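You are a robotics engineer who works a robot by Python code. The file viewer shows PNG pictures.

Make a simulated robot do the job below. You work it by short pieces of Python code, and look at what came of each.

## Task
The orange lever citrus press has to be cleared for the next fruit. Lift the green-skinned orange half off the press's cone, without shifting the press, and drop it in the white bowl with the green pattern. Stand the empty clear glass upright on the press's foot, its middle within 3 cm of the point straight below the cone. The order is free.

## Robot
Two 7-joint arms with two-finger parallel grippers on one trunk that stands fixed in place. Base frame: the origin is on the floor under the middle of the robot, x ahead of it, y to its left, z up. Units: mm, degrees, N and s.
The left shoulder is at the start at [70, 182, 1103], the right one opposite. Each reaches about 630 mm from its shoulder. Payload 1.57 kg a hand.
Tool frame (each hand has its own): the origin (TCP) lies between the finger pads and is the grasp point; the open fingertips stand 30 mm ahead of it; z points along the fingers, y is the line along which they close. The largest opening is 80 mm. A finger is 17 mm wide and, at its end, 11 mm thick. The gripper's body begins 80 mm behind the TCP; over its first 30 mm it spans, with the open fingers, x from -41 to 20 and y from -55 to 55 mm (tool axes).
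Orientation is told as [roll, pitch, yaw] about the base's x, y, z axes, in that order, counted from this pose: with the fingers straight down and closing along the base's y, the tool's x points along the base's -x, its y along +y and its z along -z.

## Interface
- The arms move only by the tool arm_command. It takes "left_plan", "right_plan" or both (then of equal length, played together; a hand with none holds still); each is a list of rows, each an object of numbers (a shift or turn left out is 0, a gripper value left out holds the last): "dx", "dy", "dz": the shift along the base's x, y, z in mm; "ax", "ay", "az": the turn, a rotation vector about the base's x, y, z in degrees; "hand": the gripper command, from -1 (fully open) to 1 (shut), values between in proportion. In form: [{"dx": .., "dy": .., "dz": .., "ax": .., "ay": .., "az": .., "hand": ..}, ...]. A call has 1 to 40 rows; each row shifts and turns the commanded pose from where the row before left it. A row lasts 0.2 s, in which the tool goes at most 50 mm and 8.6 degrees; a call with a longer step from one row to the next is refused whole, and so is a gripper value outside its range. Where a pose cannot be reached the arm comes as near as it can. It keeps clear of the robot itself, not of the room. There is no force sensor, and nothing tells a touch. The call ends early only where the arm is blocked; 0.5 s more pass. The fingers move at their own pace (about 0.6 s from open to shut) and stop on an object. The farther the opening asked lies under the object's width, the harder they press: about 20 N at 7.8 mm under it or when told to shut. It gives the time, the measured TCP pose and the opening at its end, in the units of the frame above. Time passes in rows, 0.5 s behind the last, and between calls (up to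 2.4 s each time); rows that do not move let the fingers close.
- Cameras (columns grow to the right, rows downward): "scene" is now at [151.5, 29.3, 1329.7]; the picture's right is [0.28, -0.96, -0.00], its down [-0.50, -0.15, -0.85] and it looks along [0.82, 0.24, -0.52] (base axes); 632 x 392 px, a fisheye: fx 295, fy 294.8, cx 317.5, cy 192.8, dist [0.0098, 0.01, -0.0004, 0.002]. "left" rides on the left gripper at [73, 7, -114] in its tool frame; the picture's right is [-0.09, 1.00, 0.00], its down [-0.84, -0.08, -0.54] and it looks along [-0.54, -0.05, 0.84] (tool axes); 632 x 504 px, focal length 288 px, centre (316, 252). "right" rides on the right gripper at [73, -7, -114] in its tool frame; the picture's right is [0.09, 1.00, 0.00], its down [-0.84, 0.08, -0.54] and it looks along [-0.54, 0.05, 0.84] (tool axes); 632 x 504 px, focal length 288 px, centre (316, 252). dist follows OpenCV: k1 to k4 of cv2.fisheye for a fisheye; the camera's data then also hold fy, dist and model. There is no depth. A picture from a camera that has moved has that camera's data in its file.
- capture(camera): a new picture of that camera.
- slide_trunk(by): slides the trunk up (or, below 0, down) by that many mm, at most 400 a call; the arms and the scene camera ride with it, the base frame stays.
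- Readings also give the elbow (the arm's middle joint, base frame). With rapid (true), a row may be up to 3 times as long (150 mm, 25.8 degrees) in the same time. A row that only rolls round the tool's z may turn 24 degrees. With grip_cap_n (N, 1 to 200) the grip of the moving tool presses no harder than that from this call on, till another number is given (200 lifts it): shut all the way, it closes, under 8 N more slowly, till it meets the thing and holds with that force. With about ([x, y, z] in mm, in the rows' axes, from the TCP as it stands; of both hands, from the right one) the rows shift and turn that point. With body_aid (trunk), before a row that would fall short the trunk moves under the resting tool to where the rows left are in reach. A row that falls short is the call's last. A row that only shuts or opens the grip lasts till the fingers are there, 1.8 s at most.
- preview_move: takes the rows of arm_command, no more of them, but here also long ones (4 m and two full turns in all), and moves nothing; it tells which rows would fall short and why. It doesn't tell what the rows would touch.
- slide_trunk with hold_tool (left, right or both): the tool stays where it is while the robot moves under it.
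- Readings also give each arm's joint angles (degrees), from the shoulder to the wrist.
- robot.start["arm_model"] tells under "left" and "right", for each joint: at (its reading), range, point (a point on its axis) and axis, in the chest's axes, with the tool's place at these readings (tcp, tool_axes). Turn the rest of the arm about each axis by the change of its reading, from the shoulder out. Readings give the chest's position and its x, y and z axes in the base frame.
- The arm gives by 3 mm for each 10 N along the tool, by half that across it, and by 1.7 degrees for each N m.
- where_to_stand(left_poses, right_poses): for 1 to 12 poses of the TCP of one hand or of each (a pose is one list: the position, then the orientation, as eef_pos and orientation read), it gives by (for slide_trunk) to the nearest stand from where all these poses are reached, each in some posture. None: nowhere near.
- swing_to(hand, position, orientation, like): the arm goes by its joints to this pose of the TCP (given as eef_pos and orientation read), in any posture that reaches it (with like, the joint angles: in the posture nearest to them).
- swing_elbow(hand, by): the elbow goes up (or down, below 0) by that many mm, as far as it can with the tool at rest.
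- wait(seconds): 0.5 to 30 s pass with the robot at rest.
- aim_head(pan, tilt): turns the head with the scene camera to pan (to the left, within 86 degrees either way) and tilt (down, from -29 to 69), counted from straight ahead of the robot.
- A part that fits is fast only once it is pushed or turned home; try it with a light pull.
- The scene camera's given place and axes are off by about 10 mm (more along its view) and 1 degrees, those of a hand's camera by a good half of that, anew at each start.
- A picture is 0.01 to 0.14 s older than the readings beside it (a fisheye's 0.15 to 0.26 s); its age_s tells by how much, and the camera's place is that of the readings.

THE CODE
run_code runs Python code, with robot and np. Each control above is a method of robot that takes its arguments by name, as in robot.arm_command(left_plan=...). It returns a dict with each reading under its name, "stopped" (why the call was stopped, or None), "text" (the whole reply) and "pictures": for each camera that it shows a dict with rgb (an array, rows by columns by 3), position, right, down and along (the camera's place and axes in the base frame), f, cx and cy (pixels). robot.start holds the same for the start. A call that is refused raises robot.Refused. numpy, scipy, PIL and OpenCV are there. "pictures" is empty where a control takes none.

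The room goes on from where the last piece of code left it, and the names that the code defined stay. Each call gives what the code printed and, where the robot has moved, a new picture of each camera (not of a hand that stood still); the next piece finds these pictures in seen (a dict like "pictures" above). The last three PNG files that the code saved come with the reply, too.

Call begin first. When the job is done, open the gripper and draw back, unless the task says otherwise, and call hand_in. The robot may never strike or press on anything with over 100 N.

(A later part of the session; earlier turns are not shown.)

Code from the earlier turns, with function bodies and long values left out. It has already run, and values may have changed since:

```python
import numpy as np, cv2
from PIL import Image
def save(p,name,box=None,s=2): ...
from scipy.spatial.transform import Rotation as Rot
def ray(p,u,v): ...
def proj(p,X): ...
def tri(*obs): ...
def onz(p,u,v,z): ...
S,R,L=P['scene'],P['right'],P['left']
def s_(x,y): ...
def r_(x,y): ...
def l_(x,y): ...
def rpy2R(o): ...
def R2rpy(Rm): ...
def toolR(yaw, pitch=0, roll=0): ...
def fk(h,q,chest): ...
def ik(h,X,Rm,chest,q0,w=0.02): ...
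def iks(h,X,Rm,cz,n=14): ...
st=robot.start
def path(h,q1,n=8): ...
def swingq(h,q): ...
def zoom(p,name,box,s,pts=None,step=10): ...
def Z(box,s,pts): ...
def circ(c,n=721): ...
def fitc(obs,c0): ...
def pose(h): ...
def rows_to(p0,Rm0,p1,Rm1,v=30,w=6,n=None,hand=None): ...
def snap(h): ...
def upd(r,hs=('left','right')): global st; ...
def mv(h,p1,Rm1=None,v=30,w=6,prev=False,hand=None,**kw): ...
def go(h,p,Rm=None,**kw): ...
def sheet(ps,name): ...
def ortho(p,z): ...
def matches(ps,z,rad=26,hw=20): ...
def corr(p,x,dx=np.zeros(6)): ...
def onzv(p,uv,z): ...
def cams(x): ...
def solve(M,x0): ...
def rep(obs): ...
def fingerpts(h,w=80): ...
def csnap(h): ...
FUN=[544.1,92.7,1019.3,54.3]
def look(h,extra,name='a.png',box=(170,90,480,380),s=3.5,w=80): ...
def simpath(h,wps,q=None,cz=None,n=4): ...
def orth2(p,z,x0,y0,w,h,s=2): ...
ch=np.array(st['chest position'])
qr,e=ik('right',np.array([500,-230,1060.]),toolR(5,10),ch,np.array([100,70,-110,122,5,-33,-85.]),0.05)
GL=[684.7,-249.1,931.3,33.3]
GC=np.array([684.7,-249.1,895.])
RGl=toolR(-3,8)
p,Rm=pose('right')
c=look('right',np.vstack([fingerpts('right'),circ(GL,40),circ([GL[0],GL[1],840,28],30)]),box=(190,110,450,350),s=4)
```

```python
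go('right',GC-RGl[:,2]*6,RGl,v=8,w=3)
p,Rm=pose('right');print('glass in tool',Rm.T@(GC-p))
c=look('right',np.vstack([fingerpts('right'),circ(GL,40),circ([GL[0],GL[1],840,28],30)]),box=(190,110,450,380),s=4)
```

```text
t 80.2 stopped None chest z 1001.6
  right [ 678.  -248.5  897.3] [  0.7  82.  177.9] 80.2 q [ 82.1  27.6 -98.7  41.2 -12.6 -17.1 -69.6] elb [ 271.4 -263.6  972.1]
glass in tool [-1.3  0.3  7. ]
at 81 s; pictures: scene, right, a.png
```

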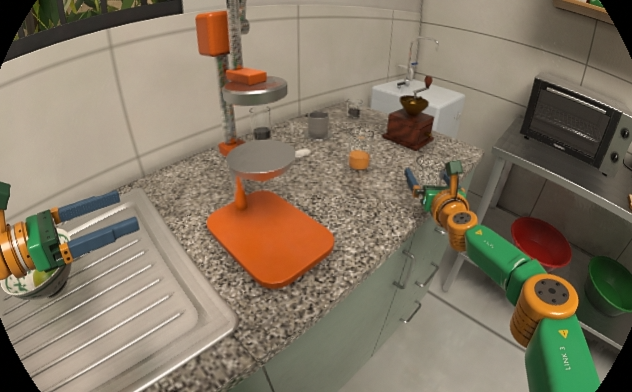

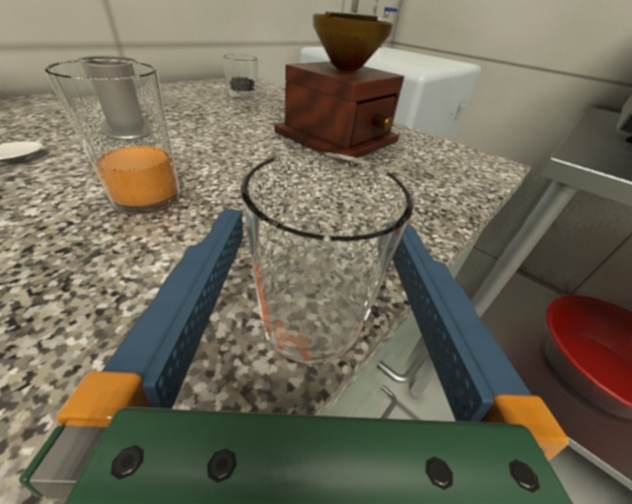

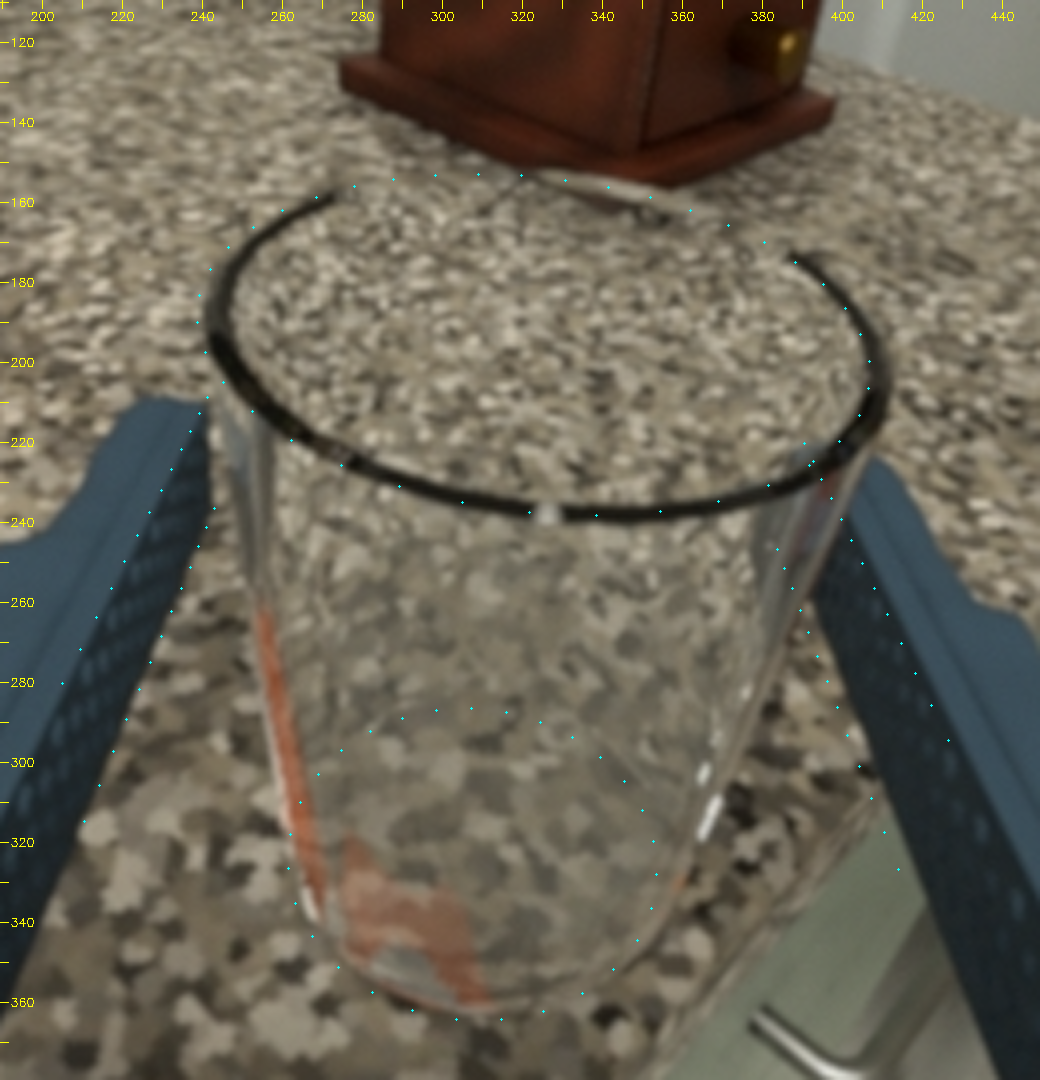

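```python
upd(robot.arm_command(right_plan=[dict(dy=-.7)]),('right',))
upd(robot.arm_command(right_plan=[dict(hand=1)],grip_cap_n=12),('right',))
upd(robot.wait(seconds=.5),('right',))
pg,Rg=pose('right')
c0=csnap('right')
upd(robot.arm_command(right_plan=[dict(dz=4)]*7),('right',))
p,Rm=pose('right')
def held(pts):
    p,Rm=pose('right');return (pts-pg)@Rg@Rm.T+p
GP=np.vstack([circ(GL,40),circ([GL[0],GL[1],840,28],30)])
zoom(c0,'b.png',(190,110,450,380),3,GP)
c=look('right',held(GP),box=(190,110,450,380),s=3)
```

```text
t 81.4 stopped None chest z 1001.6
  right [ 679.2 -250.3  895.6] [  0.6  82.  177.7] 80.2 q [ 82.   27.3 -98.4  40.2 -13.  -16.4 -69.5] elb [ 271.3 -264.6  970.4]
t 82.4 stopped None chest z 1001.7
  right [ 677.3 -250.5  897.3] [ -1.5  81.9 175.6] 66.6 q [ 82.2  27.5 -98.7  40.6 -12.2 -16.6 -69.7] elb [ 273.8 -263.8  973.9]
t 82.9 stopped None chest z 1001.6
  right [ 677.3 -250.5  897.3] [ -1.5  81.9 175.6] 66.6 q [ 82.2  27.5 -98.7  40.6 -12.2 -16.6 -69.7] elb [ 273.8 -263.8  973.9]
t 85.1 stopped None chest z 1002.2
  right [ 678.4 -250.9  925. ] [ -0.9  81.7 176.1] 66.6 q [  89.3   29.3 -106.    45.3    0.1  -18.   -75.6] elb [ 271.7 -268.8  992.2]
at 86 s; pictures: scene, right, b.png, a.png
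```

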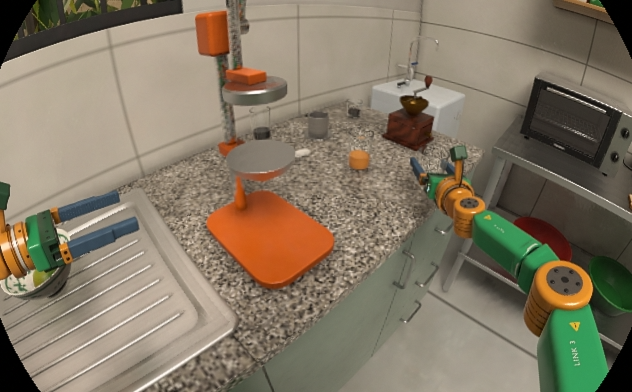

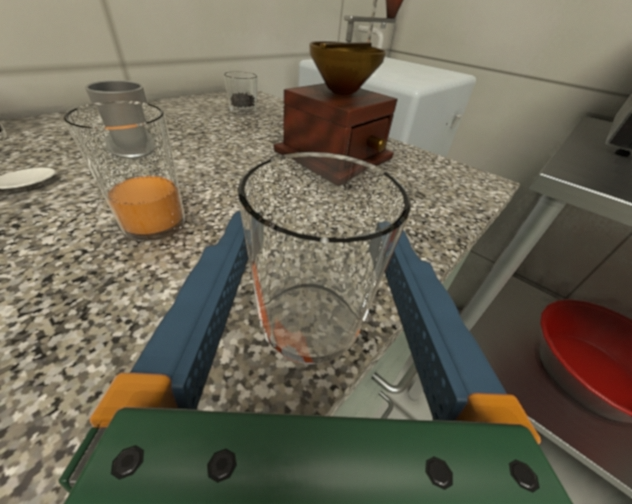

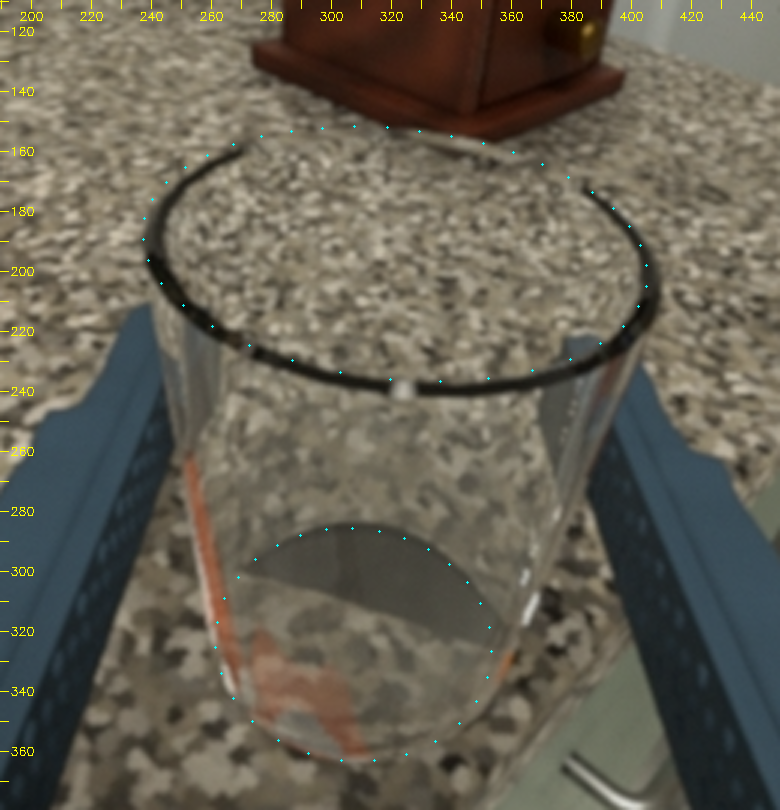

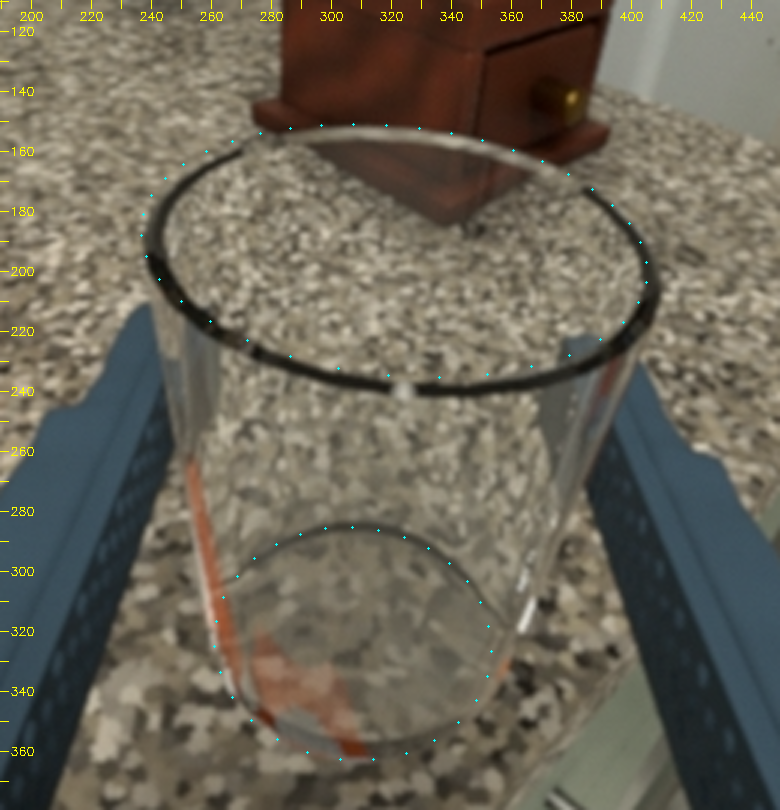

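```python
def Rz(a): return Rot.from_euler('z',a,degrees=True).as_matrix()
off=Rg.T@(np.array([GL[0],GL[1],840.])-pg)   # glass base centre in tool
print(off)
def gpose(base,dy):
    Rm=Rz(dy)@Rg;return np.array(base,float)-Rm@off,Rm
go('right',*gpose([600,-110,875],18),v=20,w=3)
go('right',*gpose([495,35,872],43),v=20,w=3)
c=look('right',np.vstack([held(GP),circ(FUN,60),circ([544,92.5,857,30],30)]),box=(120,0,520,400),s=2.5)
cl=csnap('left');zoom(cl,'b.png',(260,70,560,290),4,np.vstack([held(GP),circ(FUN,60),circ([544,92.5,857,30],30)]))
```

```text
[-55.7  -1.6  15.3]
t 88.5 stopped None chest z 1002.2
  right [ 594.7 -114.4  933.2] [  -0.3   81.9 -165.6] 66.6 q [  93.4   40.4 -105.1   92.5   -2.1  -36.5  -78.8] elb [ 251.6 -306.8 1005.7]
t 90.7 stopped None chest z 1004.0
  right [489.5  29.9 930.1] [  -0.9   82.  -140.4] 66.6 q [  93.1   35.4 -105.6  111.7   -8.6  -35.7  -77.1] elb [ 261.8 -290.8 1007.4]
at 92 s; pictures: scene, right, a.png, b.png
```

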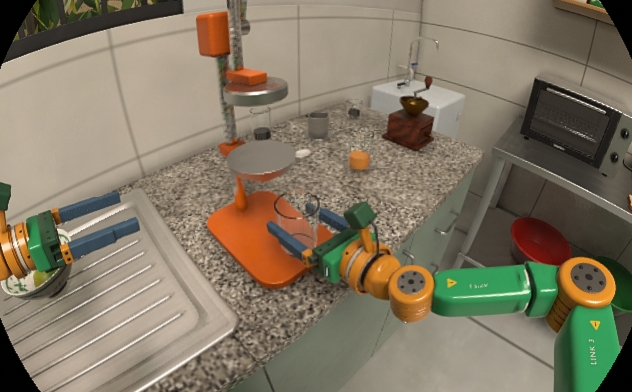

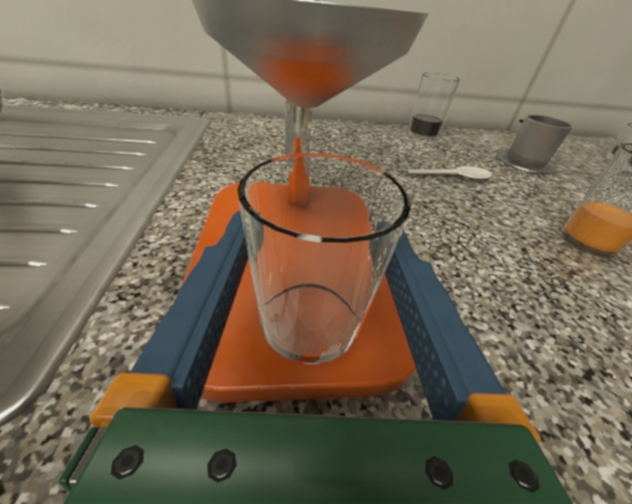

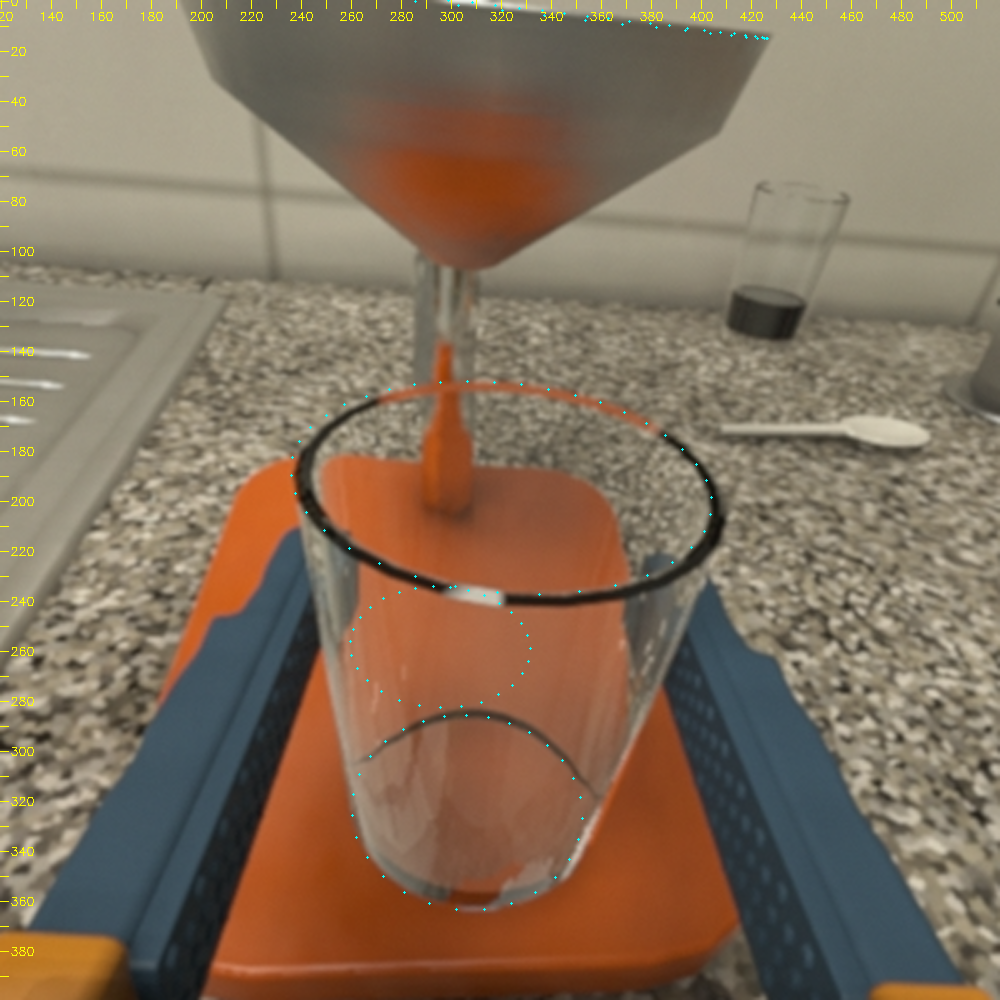

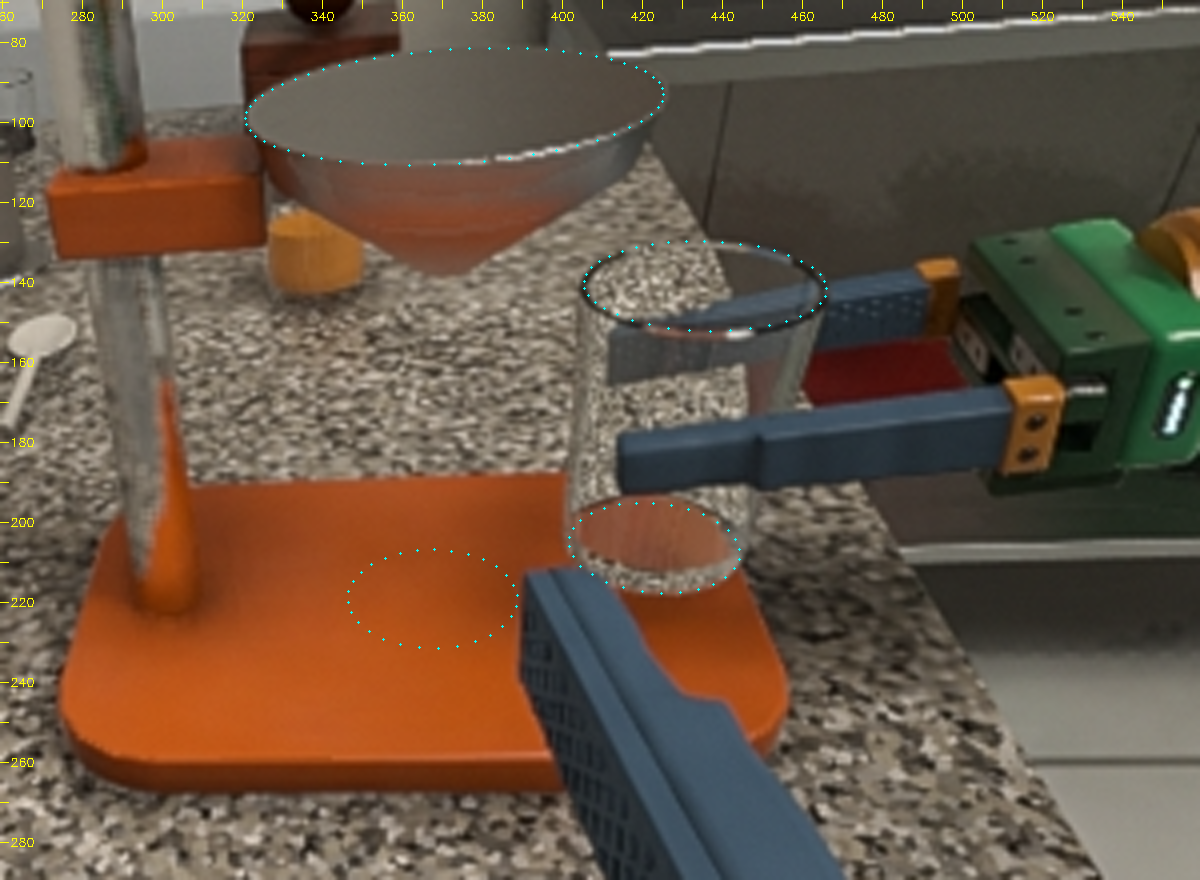

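```python
def gbase():
    p,Rm=pose('right');return p+Rm@off,(Rm@Rg.T)[:,2]*100
print('tip',tri((c,310,107),(cl,370,138)))
go('right',*gpose([500,42,866],43),v=5,w=3);print(gbase())
go('right',*gpose([544,92.5,865],43),v=9,w=3);print(gbase())
cl=csnap('left');zoom(cl,'b.png',(260,70,560,290),4,np.vstack([held(GP),circ(FUN,60),circ([544,92.5,857,30],30)]))
```

```text
tip (array([546.5,  90.5, 972.6]), array([0.8, 0.8]))
t 92.7 stopped None chest z 1004.1
  right [495.6  36.  921.8] [  -3.8   81.7 -143.5] 66.6 q [  91.3   33.3 -105.2  108.9   -9.7  -35.5  -76.5] elb [ 266.  -284.6 1002. ]
(array([499.7,  42.2, 864.5]), array([  0.6,  -0.2, 100. ]))
t 94.6 stopped None chest z 1004.0
  right [539.5  86.7 921.7] [  -1.3   82.2 -141.8] 66.6 q [  90.1   16.4 -103.6   85.5   -7.2  -29.4  -75.9] elb [ 285.2 -224.6  998. ]
(array([544.3,  92.9, 864.4]), array([ -0.4,  -0.3, 100. ]))
at 95 s; pictures: scene, right, b.png
```

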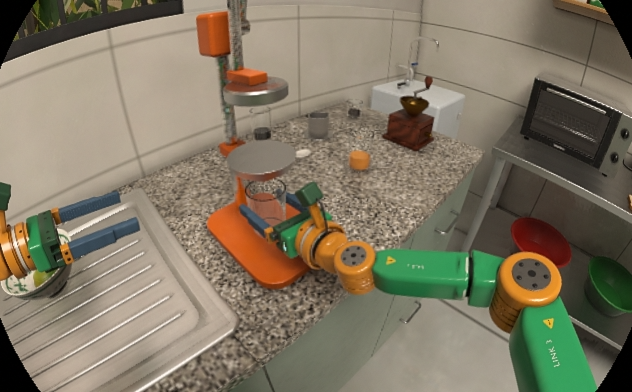

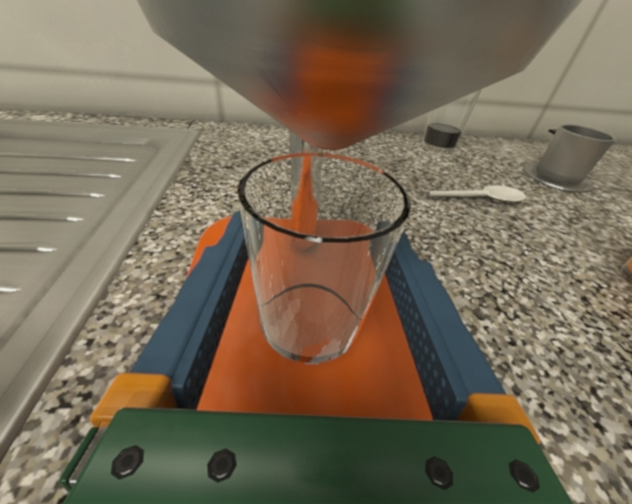

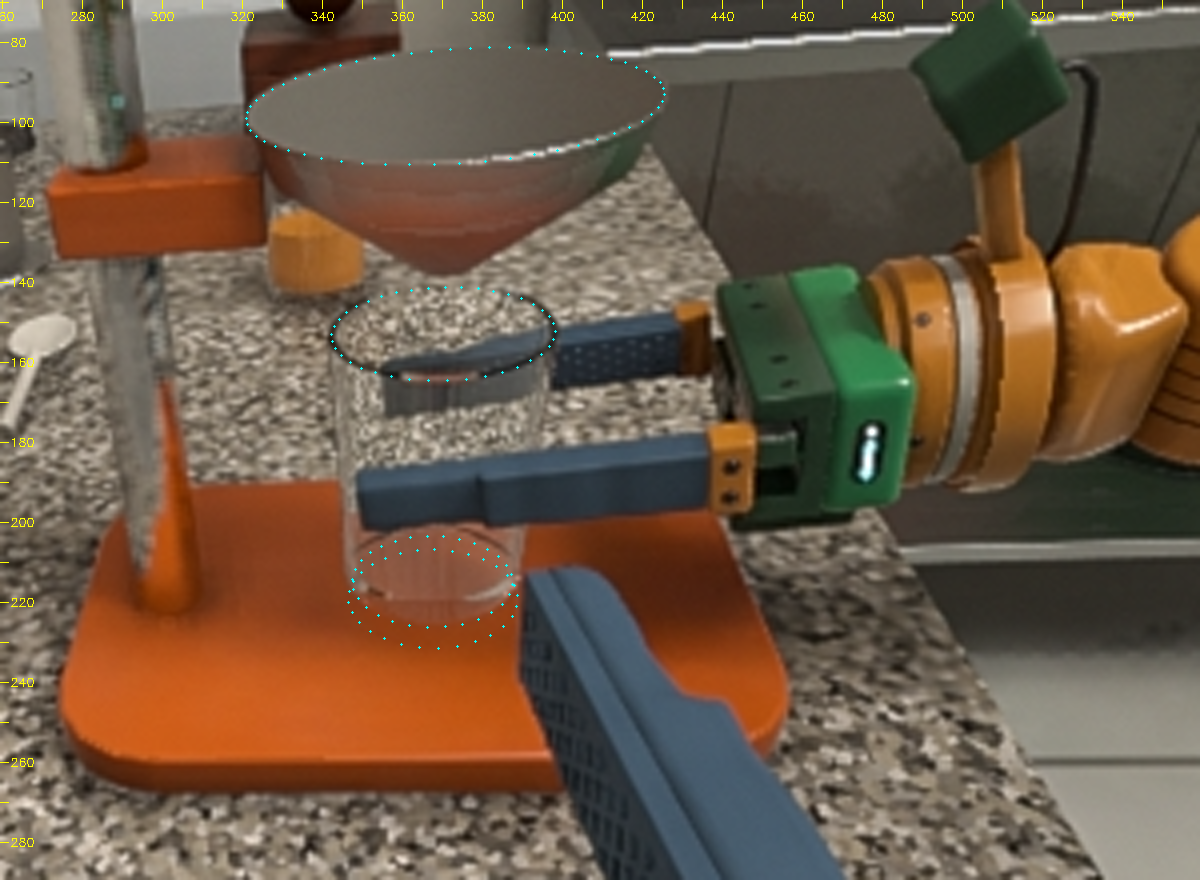

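```python
ims=[]
for dz in (-5,-2,-2):
    upd(robot.arm_command(right_plan=[dict(dz=dz/3)]*3),('right',));print(gbase())
    cl=csnap('left');ims.append(cv2.resize(cl['rgb'][130:240,330:410],None,fx=5,fy=5,interpolation=cv2.INTER_CUBIC))
Image.fromarray(np.hstack(ims)).save('a.png')
c=look('right',held(GP),name='b.png',box=(190,110,450,380),s=3)
```

```text
t 96.2 stopped None chest z 1004.0
  right [539.3  87.1 917.4] [  -1.5   82.2 -141.9] 66.6 q [  88.9   16.3 -103.2   85.1   -8.6  -29.3  -75.6] elb [ 287.4 -222.4  993.1]
(array([544. ,  93.3, 860.1]), array([ -0.4,  -0.3, 100. ]))
t 97.6 stopped None chest z 1004.0
  right [540.3  85.7 916.3] [  -1.5   82.1 -141.8] 66.6 q [  88.3   16.5 -103.1   85.    -9.2  -29.2  -75.5] elb [ 284.3 -224.6  989.8]
(array([545. ,  91.9, 859. ]), array([ -0.3,  -0.2, 100. ]))
t 98.9 stopped None chest z 1003.9
  right [538.3  85.8 913.5] [  -1.5   82.3 -141.8] 66.6 q [  87.8   16.4 -102.8   84.8   -9.8  -29.3  -75.4] elb [ 283.6 -223.3  990.7]
(array([543.1,  92.1, 856.3]), array([ -0.5,  -0.4, 100. ]))
at 100 s; pictures: scene, right, a.png, b.png
```

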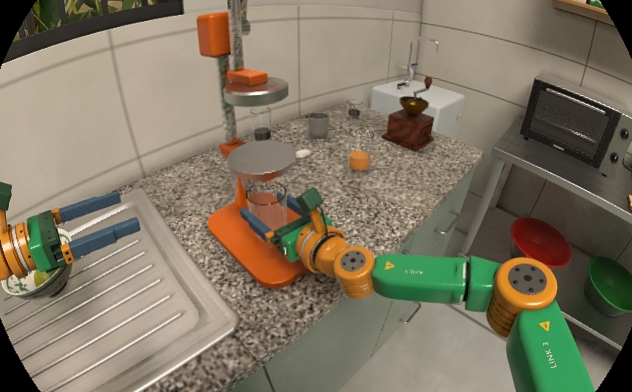

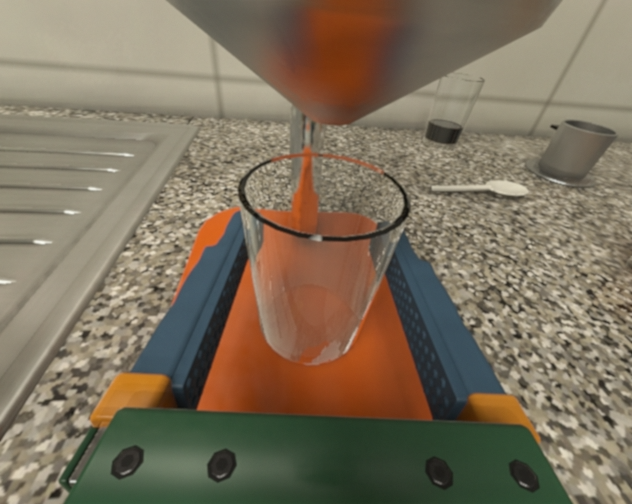

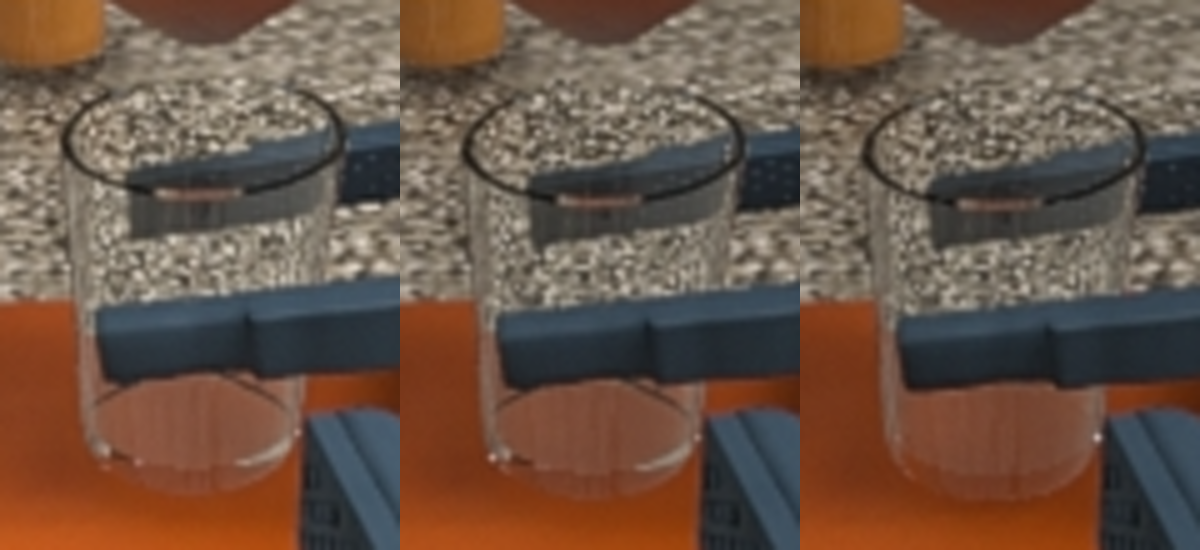

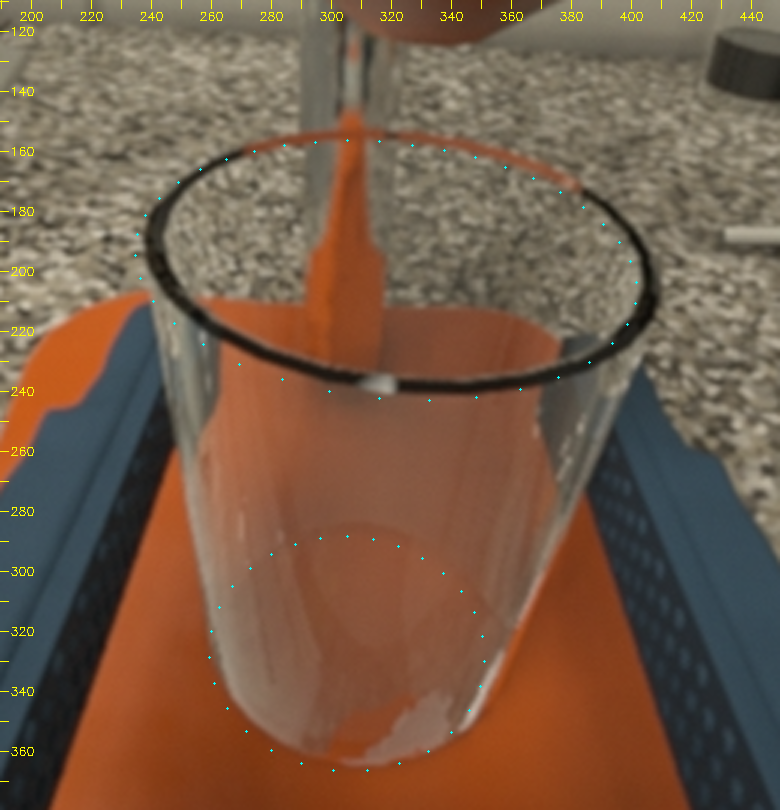

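```python
upd(robot.arm_command(right_plan=[dict(hand=-1)]+[dict()]*2),('right',))
p,Rm=pose('right')
go('right',p-Rm[:,2]*75,v=9)
p,Rm=pose('right')
go('right',p-Rm[:,2]*30+[20,-50,30],v=20)
GF=np.vstack([circ([544,92.5,948.3,33.3],40),circ([544,92.5,857,28],30),circ(FUN,60)])
c=look('right',GF,box=(150,20,400,300),s=4)
cl=csnap('left');zoom(cl,'b.png',(260,70,480,290),5,GF)
```

```text
t 100.9 stopped None chest z 1003.8
  right [539.2  86.5 911.4] [  -1.5   82.3 -141.8] 80.0 q [  87.5   16.4 -102.8   84.8  -10.2  -29.3  -75.3] elb [ 286.  -225.3  991.5]
t 103.2 stopped None chest z 1003.9
  right [483.1  38.4 923.2] [  -1.1   82.4 -141.6] 80.0 q [  90.7   33.5 -104.8  112.9   -9.4  -40.   -77.9] elb [ 263.1 -284.6 1001.3]
t 104.4 stopped None chest z 1004.1
  right [478.2 -30.8 956.8] [  -2.1   82.1 -142.4] 80.0 q [ 100.2   51.3 -107.1  120.4   -3.2  -28.   -80.9] elb [ 222.4 -340.8 1022.2]
at 105 s; pictures: scene, right, a.png, b.png
```

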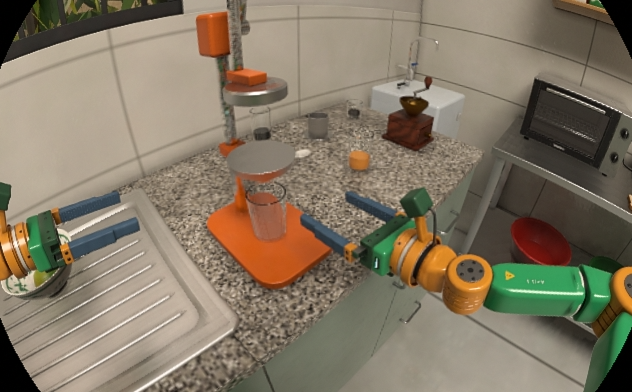

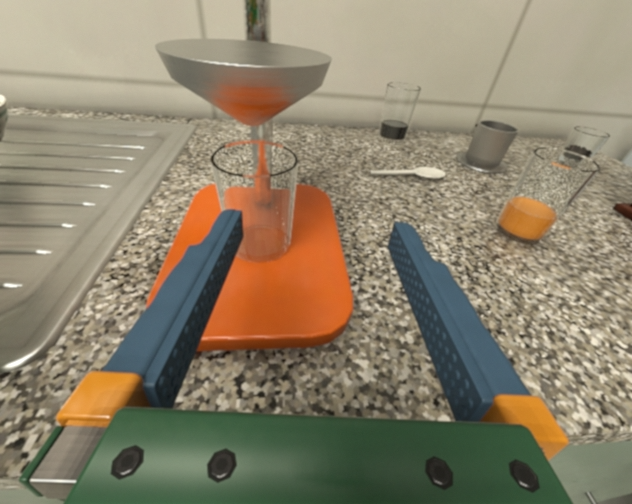

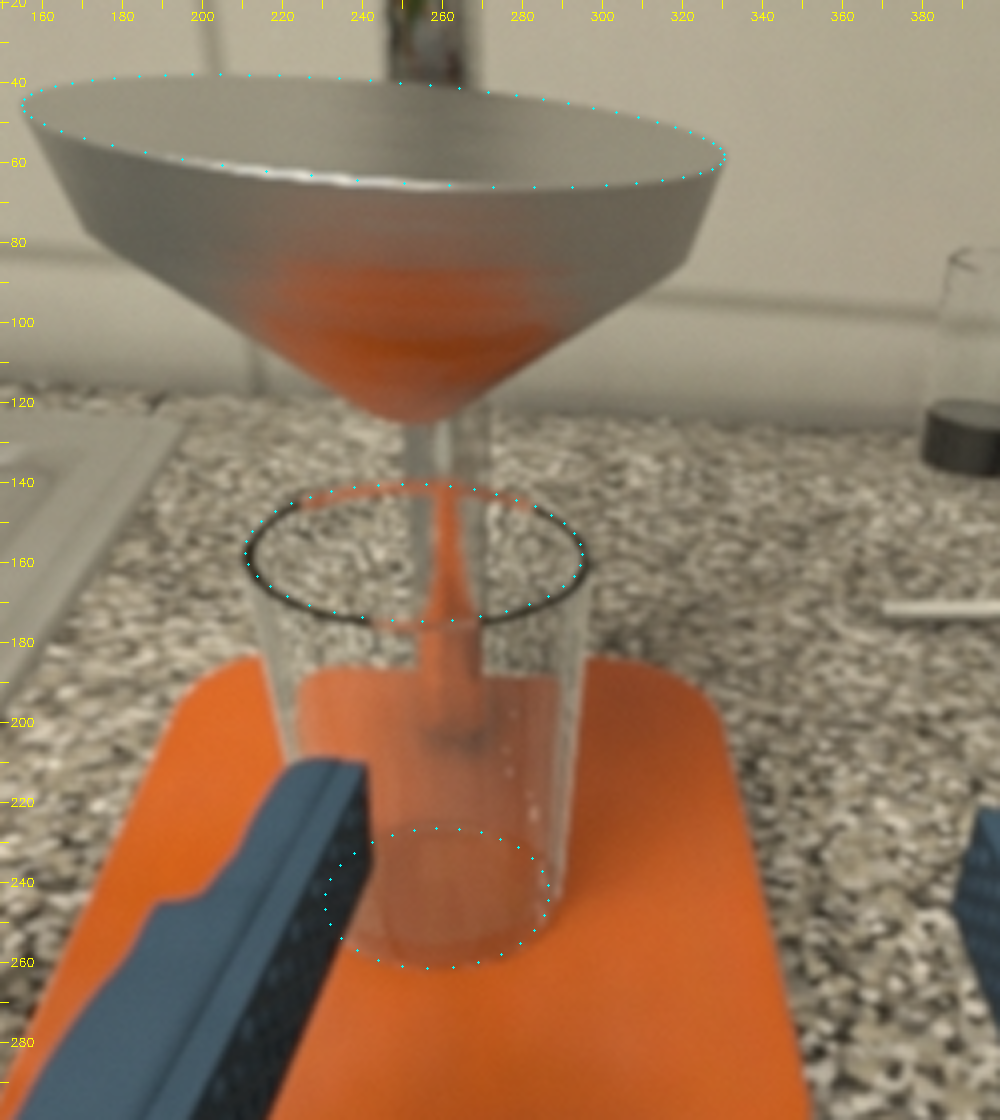

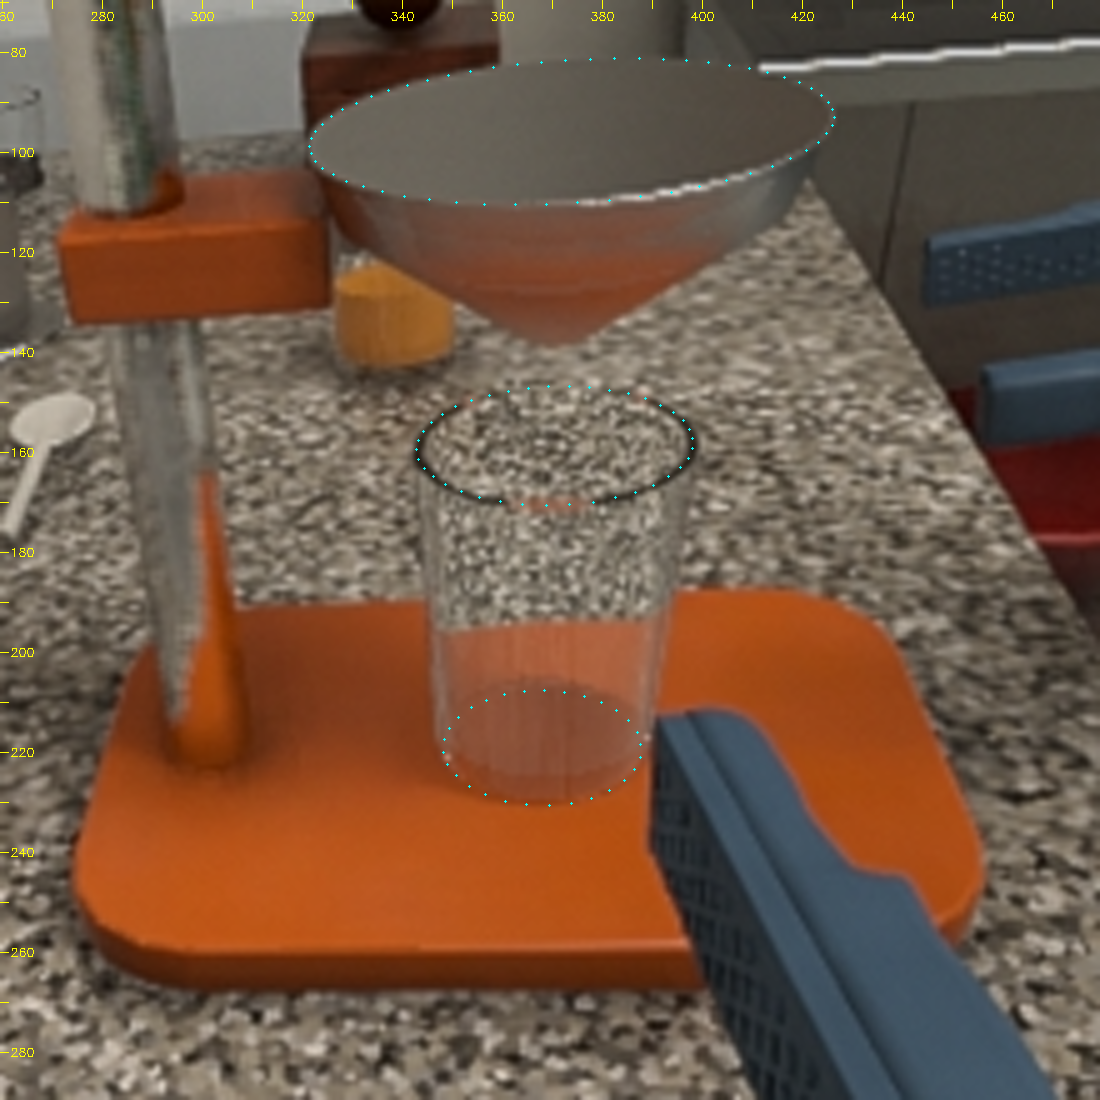

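```python
go('right',[440,-150,990],v=25)
upd(robot.slide_trunk(by=100))
upd(robot.aim_head(pan=16.4,tilt=31.2))
robot.wait(seconds=1)
sc=robot.capture(camera='scene')['pictures']['scene']
Image.fromarray(np.vstack([cv2.resize(q['rgb'],None,fx=1.7,fy=1.7,interpolation=cv2.INTER_CUBIC) for q in (S,sc)])).save('a.png')
```

```text
t 107.7 stopped None chest z 1001.0
  right [ 440.1 -148.   988.8] [  -2.1   82.5 -142.7] 80.0 q [ 148.1   80.3 -148.1  125.7   73.1   -2.6 -156.3] elb [ 112.3 -397.1 1031.4]
t 109.4 stopped None chest z 1101.4
  left [ 400.5  292.  1110.1] [ -0.4  79.6 139.8] 80.2 q [ 34.1 113.7 -41.6 101.8  12.4  43.5 -92. ] elb [  42.1  387.1 1173. ]
  right [ 442.3 -149.4 1088.4] [  -2.5   82.3 -143. ] 80.0 q [ 147.5   80.5 -147.6  125.6   76.3   -2.6 -159.7] elb [ 110.2 -396.6 1132.7]
t 110.6 stopped None chest z 1101.4
  left [ 399.9  293.2 1111.9] [ -0.4  79.6 139.8] 80.2 q [ 34.3 113.8 -42.  101.9  12.5  43.6 -92.1] elb [  42.1  387.1 1173. ]
  right [ 442.  -149.3 1088.8] [  -2.1   82.4 -142.7] 80.0 q [ 147.6   80.5 -147.6  125.6   76.4   -2.7 -159.7] elb [ 110.2 -396.6 1132.7]
at 112 s; pictures: scene, right, left, a.png
```

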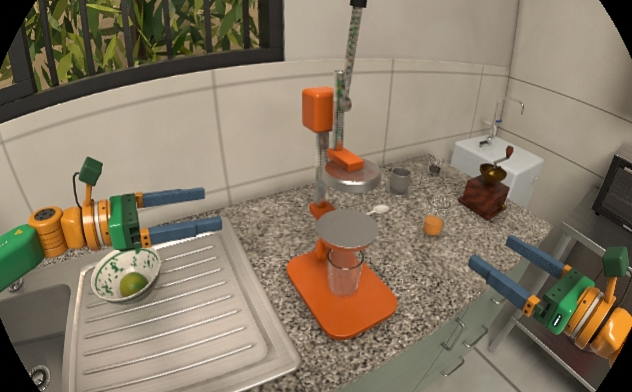

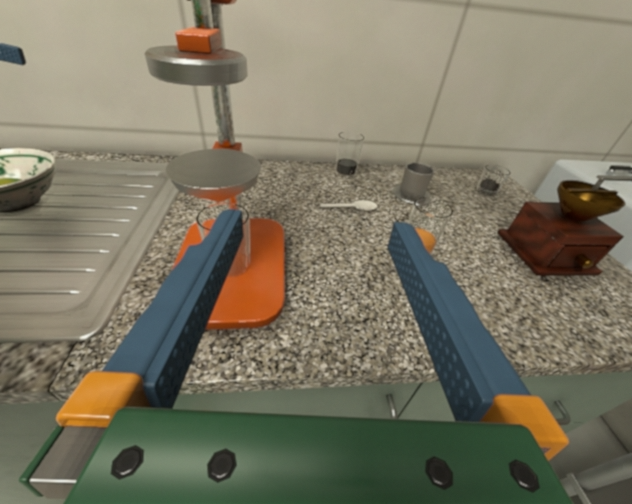

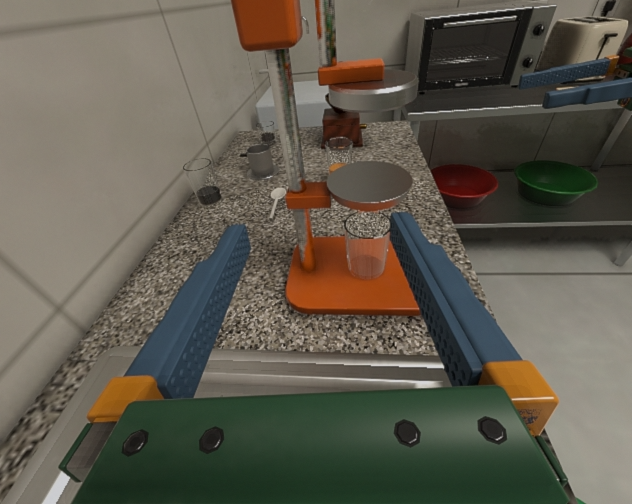

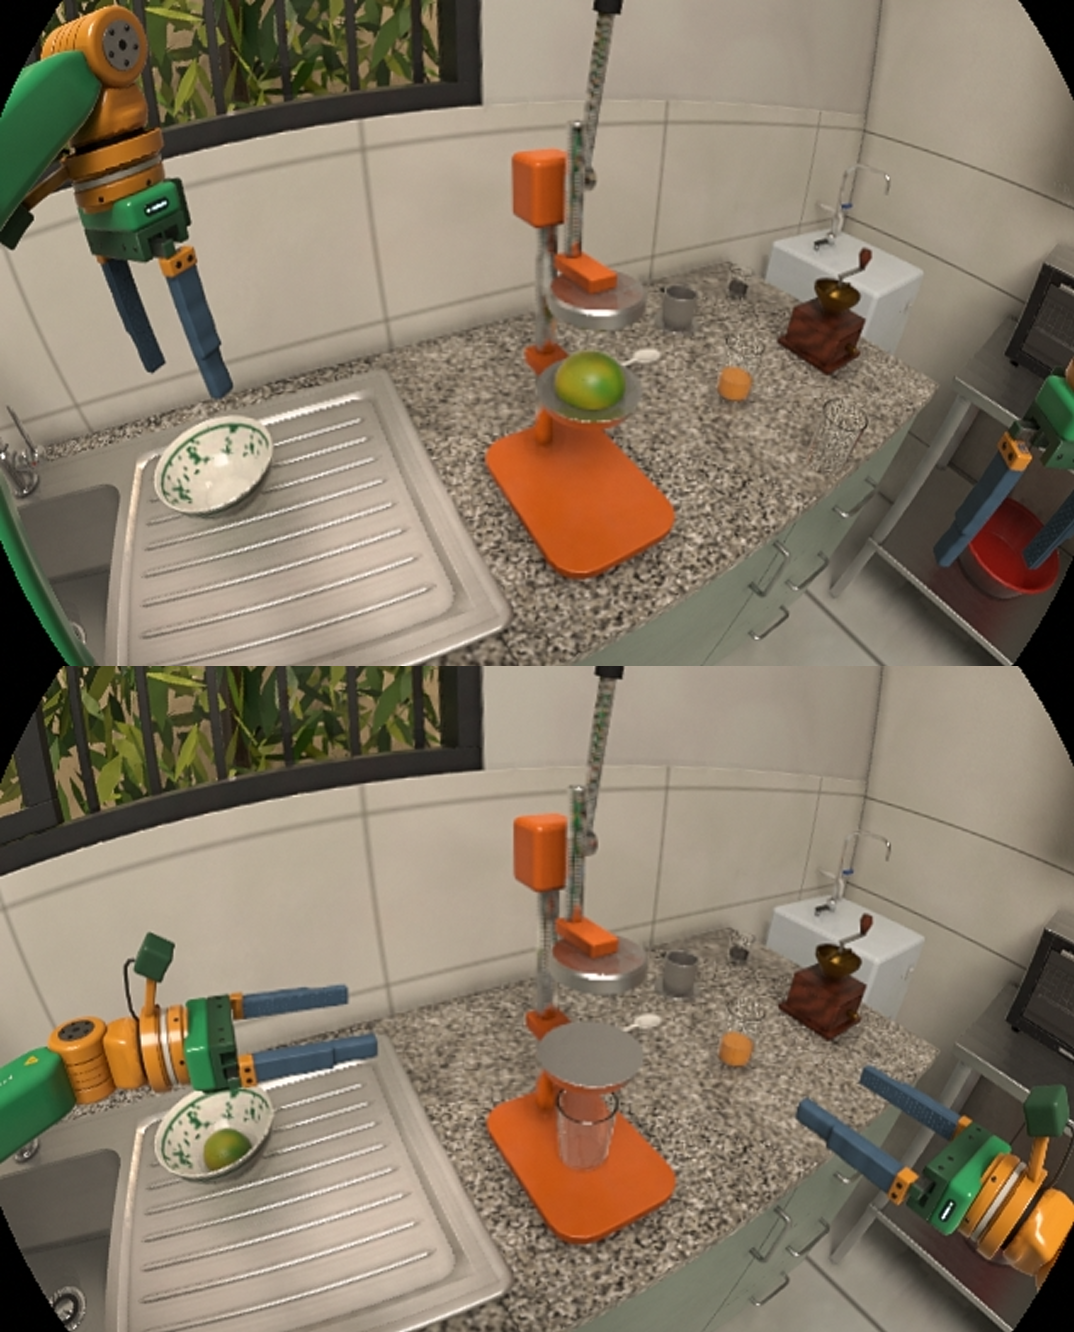

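Request:
hand_in()

```text
Handed in.
```

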